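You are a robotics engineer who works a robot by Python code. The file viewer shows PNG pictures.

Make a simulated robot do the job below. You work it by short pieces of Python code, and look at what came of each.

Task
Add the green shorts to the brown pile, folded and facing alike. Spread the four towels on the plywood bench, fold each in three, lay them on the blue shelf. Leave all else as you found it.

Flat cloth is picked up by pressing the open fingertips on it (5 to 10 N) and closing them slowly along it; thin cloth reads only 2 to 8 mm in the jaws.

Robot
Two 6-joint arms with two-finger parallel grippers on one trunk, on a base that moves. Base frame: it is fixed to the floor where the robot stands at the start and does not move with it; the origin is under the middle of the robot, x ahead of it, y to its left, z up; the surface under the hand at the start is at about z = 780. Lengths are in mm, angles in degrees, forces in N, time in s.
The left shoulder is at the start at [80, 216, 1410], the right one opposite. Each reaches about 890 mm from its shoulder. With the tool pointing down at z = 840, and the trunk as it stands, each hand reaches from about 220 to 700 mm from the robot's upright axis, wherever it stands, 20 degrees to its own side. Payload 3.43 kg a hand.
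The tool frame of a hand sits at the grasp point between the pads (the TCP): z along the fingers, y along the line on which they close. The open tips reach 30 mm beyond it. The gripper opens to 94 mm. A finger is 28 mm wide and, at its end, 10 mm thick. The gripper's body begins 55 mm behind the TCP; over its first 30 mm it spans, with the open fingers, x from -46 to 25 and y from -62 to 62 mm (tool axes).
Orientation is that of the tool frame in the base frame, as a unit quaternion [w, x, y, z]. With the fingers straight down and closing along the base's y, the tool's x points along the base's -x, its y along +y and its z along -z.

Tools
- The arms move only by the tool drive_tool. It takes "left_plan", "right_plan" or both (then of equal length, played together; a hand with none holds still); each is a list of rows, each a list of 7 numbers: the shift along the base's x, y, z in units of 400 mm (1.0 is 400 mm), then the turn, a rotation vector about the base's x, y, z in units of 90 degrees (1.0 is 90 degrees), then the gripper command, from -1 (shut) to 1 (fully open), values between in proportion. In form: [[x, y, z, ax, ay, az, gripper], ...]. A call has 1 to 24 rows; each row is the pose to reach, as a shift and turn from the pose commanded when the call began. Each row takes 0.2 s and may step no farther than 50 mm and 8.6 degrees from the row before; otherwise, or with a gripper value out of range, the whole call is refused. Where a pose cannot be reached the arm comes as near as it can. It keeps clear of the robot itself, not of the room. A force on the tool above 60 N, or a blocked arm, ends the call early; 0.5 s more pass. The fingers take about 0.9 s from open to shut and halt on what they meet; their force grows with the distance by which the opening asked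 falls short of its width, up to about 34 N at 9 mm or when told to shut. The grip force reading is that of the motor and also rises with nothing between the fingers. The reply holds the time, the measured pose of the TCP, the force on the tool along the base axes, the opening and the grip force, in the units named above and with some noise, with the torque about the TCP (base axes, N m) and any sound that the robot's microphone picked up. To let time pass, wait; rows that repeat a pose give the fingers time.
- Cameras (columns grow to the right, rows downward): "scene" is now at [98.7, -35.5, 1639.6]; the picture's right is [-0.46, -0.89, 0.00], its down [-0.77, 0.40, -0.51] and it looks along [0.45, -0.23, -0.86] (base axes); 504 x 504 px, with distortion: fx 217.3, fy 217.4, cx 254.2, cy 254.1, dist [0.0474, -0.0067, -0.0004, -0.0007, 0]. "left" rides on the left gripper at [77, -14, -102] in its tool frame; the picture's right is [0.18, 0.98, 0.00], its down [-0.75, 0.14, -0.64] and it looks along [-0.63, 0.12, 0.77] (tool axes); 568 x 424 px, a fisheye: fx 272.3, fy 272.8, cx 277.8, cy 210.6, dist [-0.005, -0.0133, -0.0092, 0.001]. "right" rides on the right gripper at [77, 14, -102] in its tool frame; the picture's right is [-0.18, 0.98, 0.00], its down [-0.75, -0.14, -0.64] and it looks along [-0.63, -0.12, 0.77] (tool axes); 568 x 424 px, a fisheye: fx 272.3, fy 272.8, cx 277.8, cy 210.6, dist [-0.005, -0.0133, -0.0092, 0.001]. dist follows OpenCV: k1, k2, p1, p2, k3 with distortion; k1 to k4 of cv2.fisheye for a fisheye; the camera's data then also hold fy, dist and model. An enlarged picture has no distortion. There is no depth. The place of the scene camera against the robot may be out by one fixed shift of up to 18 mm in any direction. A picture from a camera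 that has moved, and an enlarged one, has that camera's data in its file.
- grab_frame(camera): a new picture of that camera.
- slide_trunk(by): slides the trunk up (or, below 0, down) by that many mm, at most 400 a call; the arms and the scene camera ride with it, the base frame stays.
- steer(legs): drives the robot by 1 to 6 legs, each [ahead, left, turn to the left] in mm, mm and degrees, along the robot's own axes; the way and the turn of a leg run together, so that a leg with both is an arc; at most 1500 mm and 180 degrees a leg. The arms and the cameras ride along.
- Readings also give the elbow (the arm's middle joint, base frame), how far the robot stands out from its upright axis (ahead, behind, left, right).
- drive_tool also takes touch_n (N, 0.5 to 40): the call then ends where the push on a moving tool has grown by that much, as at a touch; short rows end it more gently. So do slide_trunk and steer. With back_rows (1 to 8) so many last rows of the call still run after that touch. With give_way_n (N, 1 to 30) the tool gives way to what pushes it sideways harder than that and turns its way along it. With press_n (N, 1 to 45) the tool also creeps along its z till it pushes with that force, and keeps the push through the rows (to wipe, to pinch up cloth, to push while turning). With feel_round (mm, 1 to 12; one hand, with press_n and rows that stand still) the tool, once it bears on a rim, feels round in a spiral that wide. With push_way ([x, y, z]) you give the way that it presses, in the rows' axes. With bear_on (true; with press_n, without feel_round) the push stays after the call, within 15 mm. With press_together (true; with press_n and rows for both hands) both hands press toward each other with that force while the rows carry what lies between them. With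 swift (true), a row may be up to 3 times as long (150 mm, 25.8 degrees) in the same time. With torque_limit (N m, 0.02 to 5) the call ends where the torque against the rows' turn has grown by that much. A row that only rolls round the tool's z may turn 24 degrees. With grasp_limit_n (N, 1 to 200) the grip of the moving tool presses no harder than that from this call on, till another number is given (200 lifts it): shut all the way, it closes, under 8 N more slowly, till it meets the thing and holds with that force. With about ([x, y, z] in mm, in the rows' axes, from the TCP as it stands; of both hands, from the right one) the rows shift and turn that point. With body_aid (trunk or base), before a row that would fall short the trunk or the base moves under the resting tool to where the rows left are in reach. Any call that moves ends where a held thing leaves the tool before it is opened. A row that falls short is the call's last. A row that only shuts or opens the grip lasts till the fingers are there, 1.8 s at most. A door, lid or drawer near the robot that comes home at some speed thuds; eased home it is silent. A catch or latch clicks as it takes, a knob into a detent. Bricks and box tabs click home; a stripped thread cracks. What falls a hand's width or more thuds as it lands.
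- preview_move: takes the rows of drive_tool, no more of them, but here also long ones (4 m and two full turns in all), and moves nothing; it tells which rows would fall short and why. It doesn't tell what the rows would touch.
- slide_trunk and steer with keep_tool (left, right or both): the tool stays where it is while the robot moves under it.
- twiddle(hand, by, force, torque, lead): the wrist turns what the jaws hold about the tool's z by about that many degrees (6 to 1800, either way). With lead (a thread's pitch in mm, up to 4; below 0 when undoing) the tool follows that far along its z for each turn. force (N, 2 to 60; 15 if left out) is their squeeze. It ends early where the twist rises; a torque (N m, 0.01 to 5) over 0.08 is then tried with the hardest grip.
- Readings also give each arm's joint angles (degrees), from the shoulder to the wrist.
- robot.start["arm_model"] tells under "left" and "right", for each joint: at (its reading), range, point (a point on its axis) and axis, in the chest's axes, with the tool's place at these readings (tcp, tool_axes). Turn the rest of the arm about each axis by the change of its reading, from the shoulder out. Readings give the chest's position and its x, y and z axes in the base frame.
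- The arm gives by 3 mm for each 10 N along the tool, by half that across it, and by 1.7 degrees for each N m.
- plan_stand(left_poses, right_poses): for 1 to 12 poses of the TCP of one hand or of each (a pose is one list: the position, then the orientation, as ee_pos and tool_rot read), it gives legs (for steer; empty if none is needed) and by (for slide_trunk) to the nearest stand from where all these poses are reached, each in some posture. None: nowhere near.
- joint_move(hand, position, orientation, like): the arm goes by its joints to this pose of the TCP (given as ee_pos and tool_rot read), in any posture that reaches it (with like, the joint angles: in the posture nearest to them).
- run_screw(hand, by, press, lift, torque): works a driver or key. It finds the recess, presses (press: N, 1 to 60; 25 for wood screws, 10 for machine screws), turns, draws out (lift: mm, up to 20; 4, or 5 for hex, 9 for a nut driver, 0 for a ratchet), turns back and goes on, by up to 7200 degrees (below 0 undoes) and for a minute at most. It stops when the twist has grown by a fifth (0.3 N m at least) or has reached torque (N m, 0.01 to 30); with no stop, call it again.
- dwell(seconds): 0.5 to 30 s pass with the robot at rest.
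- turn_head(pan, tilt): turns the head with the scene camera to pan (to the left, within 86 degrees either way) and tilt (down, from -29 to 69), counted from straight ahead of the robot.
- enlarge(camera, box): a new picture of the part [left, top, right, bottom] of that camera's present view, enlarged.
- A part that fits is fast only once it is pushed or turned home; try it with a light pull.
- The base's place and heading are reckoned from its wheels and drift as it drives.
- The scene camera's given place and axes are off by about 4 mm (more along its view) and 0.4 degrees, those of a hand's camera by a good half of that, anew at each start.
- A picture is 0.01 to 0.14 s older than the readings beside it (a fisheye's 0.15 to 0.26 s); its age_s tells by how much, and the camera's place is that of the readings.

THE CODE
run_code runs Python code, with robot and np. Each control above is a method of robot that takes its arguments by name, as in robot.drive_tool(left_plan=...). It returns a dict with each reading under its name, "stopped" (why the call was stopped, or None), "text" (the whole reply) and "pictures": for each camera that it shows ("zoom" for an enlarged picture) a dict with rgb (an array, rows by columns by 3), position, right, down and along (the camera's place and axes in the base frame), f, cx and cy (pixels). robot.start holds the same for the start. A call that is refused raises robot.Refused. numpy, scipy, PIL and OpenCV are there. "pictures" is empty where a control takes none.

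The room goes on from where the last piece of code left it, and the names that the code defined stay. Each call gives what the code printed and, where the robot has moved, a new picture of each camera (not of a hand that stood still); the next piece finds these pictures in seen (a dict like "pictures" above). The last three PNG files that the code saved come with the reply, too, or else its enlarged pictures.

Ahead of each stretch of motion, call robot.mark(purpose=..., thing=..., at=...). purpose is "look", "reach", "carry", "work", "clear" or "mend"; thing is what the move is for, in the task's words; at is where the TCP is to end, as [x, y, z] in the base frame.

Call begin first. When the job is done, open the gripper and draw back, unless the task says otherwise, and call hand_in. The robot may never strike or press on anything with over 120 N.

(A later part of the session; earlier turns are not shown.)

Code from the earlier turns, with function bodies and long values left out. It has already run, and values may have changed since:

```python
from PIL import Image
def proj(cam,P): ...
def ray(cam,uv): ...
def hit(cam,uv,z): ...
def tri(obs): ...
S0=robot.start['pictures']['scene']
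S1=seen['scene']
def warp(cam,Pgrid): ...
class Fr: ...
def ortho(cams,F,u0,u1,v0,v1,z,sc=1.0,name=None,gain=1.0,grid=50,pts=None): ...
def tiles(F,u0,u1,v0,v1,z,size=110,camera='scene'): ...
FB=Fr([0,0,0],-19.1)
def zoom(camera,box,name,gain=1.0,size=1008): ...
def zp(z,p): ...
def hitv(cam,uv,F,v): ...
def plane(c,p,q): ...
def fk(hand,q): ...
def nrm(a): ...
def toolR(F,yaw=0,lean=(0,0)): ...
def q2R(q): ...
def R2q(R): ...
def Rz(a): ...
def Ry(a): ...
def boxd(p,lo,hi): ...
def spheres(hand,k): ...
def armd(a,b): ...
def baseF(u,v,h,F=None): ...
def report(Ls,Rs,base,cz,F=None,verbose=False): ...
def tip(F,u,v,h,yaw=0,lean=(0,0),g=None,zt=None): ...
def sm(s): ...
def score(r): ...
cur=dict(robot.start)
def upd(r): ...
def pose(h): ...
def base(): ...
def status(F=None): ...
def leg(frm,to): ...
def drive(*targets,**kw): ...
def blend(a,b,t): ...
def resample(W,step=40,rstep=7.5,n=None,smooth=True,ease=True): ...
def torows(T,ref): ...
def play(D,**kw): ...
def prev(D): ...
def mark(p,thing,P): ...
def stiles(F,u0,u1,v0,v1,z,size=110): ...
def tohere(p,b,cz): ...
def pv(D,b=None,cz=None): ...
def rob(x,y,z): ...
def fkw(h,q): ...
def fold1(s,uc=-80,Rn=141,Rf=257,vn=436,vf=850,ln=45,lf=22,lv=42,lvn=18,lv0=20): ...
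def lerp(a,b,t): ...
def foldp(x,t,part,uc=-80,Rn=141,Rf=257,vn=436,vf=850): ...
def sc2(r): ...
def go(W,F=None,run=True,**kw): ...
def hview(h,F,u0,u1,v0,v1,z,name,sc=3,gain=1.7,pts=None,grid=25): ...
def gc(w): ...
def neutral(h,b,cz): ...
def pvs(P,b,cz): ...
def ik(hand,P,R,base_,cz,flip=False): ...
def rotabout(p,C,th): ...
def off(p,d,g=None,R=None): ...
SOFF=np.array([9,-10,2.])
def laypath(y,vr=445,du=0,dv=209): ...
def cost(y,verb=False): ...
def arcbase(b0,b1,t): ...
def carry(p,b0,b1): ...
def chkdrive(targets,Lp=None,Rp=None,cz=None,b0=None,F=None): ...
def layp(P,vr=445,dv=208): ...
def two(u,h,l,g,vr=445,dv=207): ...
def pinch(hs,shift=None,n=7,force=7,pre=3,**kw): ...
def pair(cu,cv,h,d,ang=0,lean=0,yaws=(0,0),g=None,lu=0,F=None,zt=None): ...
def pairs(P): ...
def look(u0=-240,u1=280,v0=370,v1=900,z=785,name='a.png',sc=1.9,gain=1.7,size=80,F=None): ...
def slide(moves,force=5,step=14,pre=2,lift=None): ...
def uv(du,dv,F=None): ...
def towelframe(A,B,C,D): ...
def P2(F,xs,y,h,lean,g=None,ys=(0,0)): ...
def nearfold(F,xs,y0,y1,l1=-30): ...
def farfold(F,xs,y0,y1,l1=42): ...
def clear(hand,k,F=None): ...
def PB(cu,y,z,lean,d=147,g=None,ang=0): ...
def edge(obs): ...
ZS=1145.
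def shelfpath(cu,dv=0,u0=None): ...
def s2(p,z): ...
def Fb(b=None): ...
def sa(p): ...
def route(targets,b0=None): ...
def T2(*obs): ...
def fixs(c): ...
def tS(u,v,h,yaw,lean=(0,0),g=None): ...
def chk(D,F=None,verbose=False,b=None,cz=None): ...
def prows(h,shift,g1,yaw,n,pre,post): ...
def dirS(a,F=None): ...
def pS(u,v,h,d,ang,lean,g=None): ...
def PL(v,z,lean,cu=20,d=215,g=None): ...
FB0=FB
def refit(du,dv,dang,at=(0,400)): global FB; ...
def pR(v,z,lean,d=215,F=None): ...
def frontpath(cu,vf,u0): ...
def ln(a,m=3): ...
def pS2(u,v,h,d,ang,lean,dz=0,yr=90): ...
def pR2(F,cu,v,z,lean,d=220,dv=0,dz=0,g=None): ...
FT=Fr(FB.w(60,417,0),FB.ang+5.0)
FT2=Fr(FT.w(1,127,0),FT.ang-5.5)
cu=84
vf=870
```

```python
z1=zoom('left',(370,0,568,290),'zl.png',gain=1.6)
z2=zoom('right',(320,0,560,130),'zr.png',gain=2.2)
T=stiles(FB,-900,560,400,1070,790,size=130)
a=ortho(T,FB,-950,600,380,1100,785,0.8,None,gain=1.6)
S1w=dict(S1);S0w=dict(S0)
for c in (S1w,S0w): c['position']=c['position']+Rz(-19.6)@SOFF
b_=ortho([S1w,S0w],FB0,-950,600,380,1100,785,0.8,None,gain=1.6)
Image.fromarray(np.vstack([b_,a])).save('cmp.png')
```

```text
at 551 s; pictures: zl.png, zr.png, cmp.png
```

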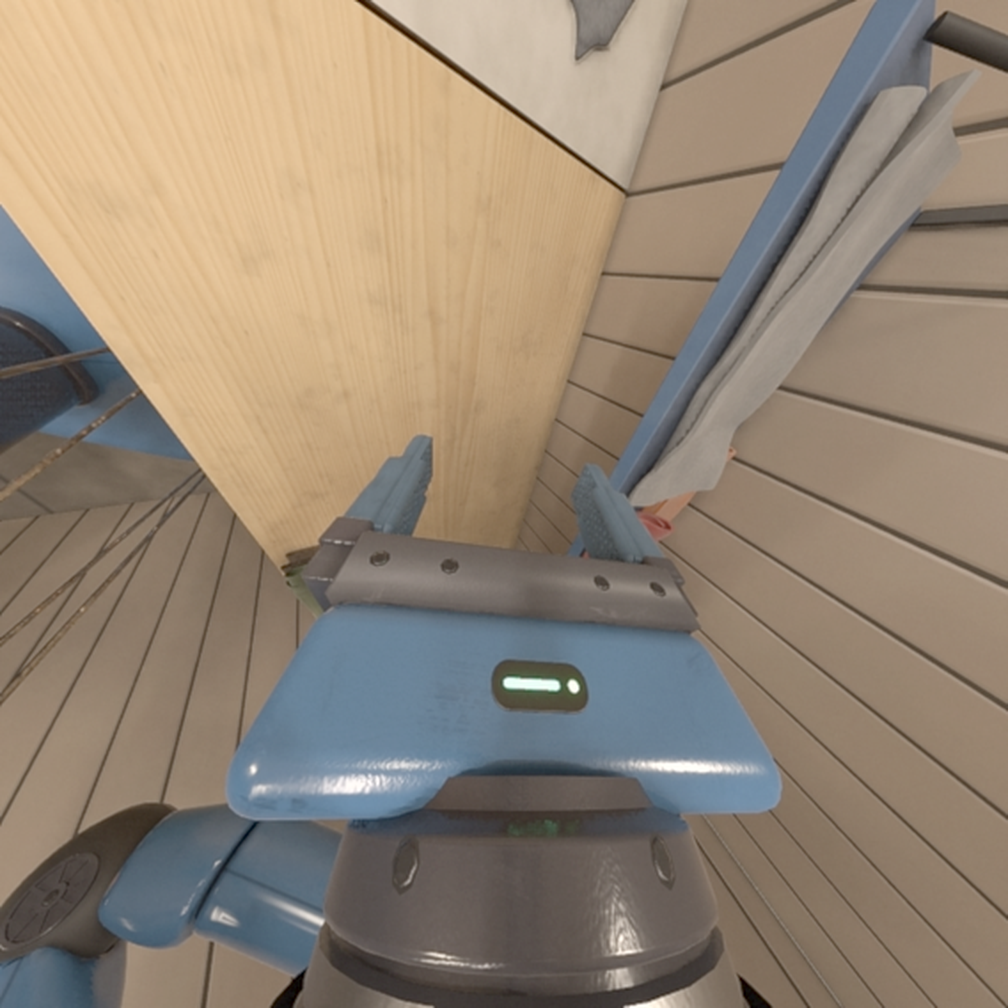

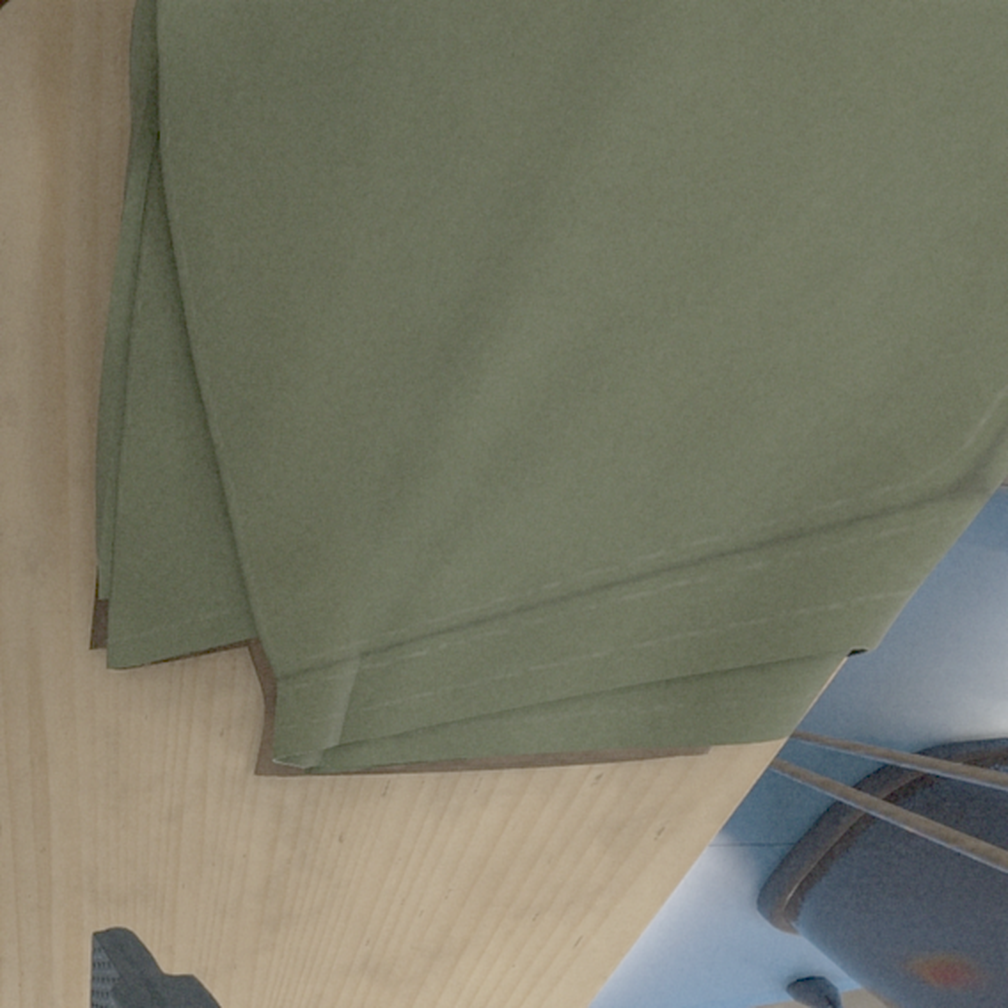

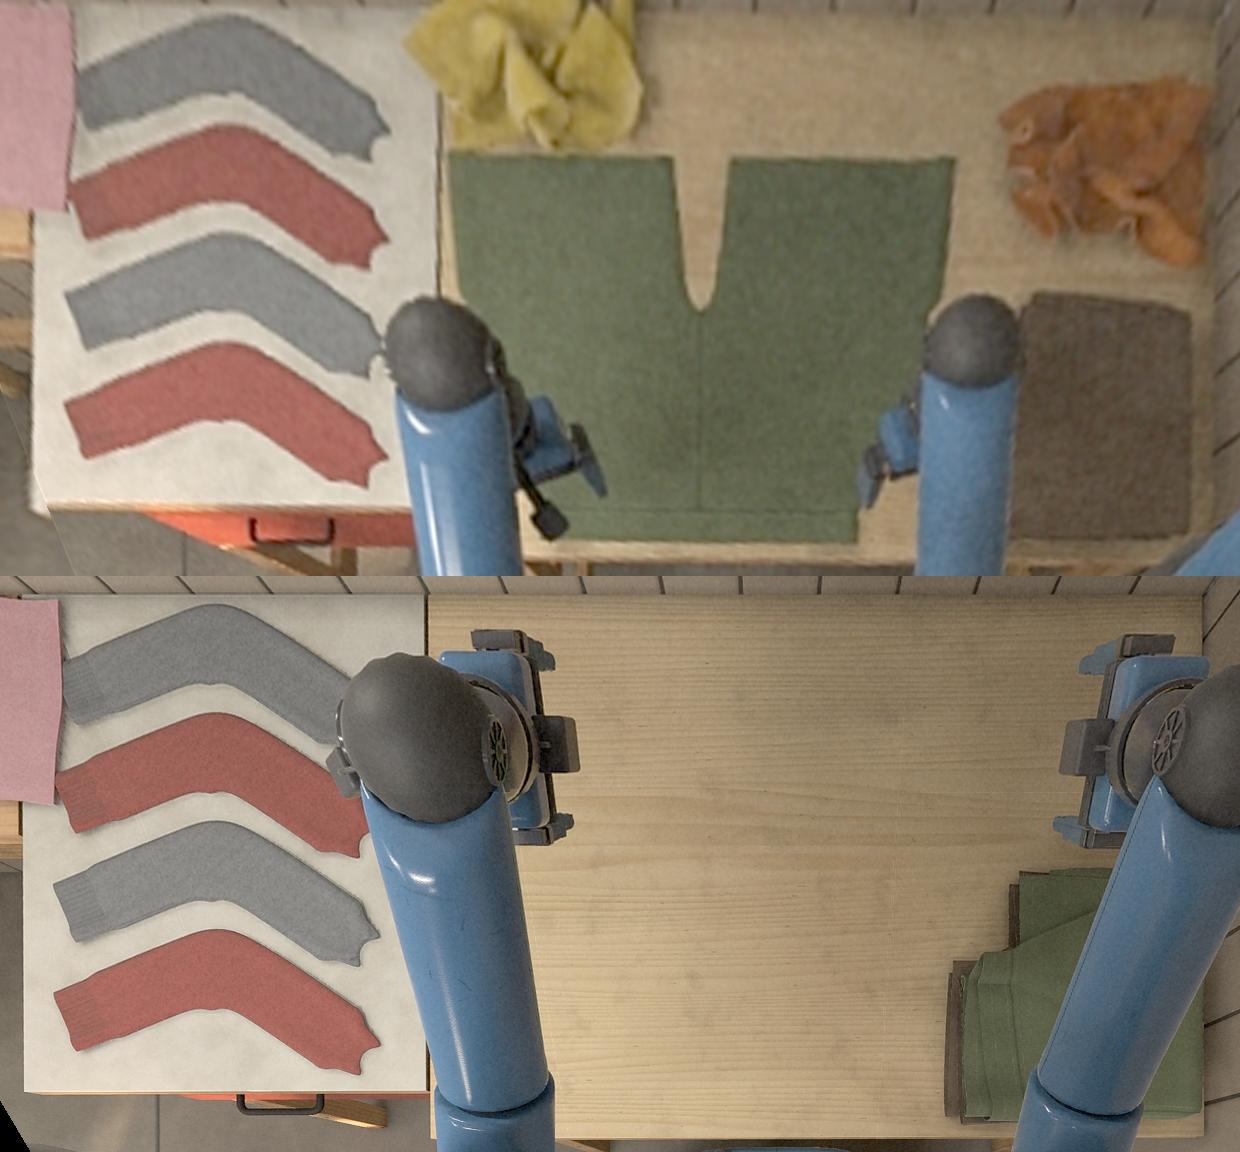

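Request:
hand_in()

```text
Handed in.
```

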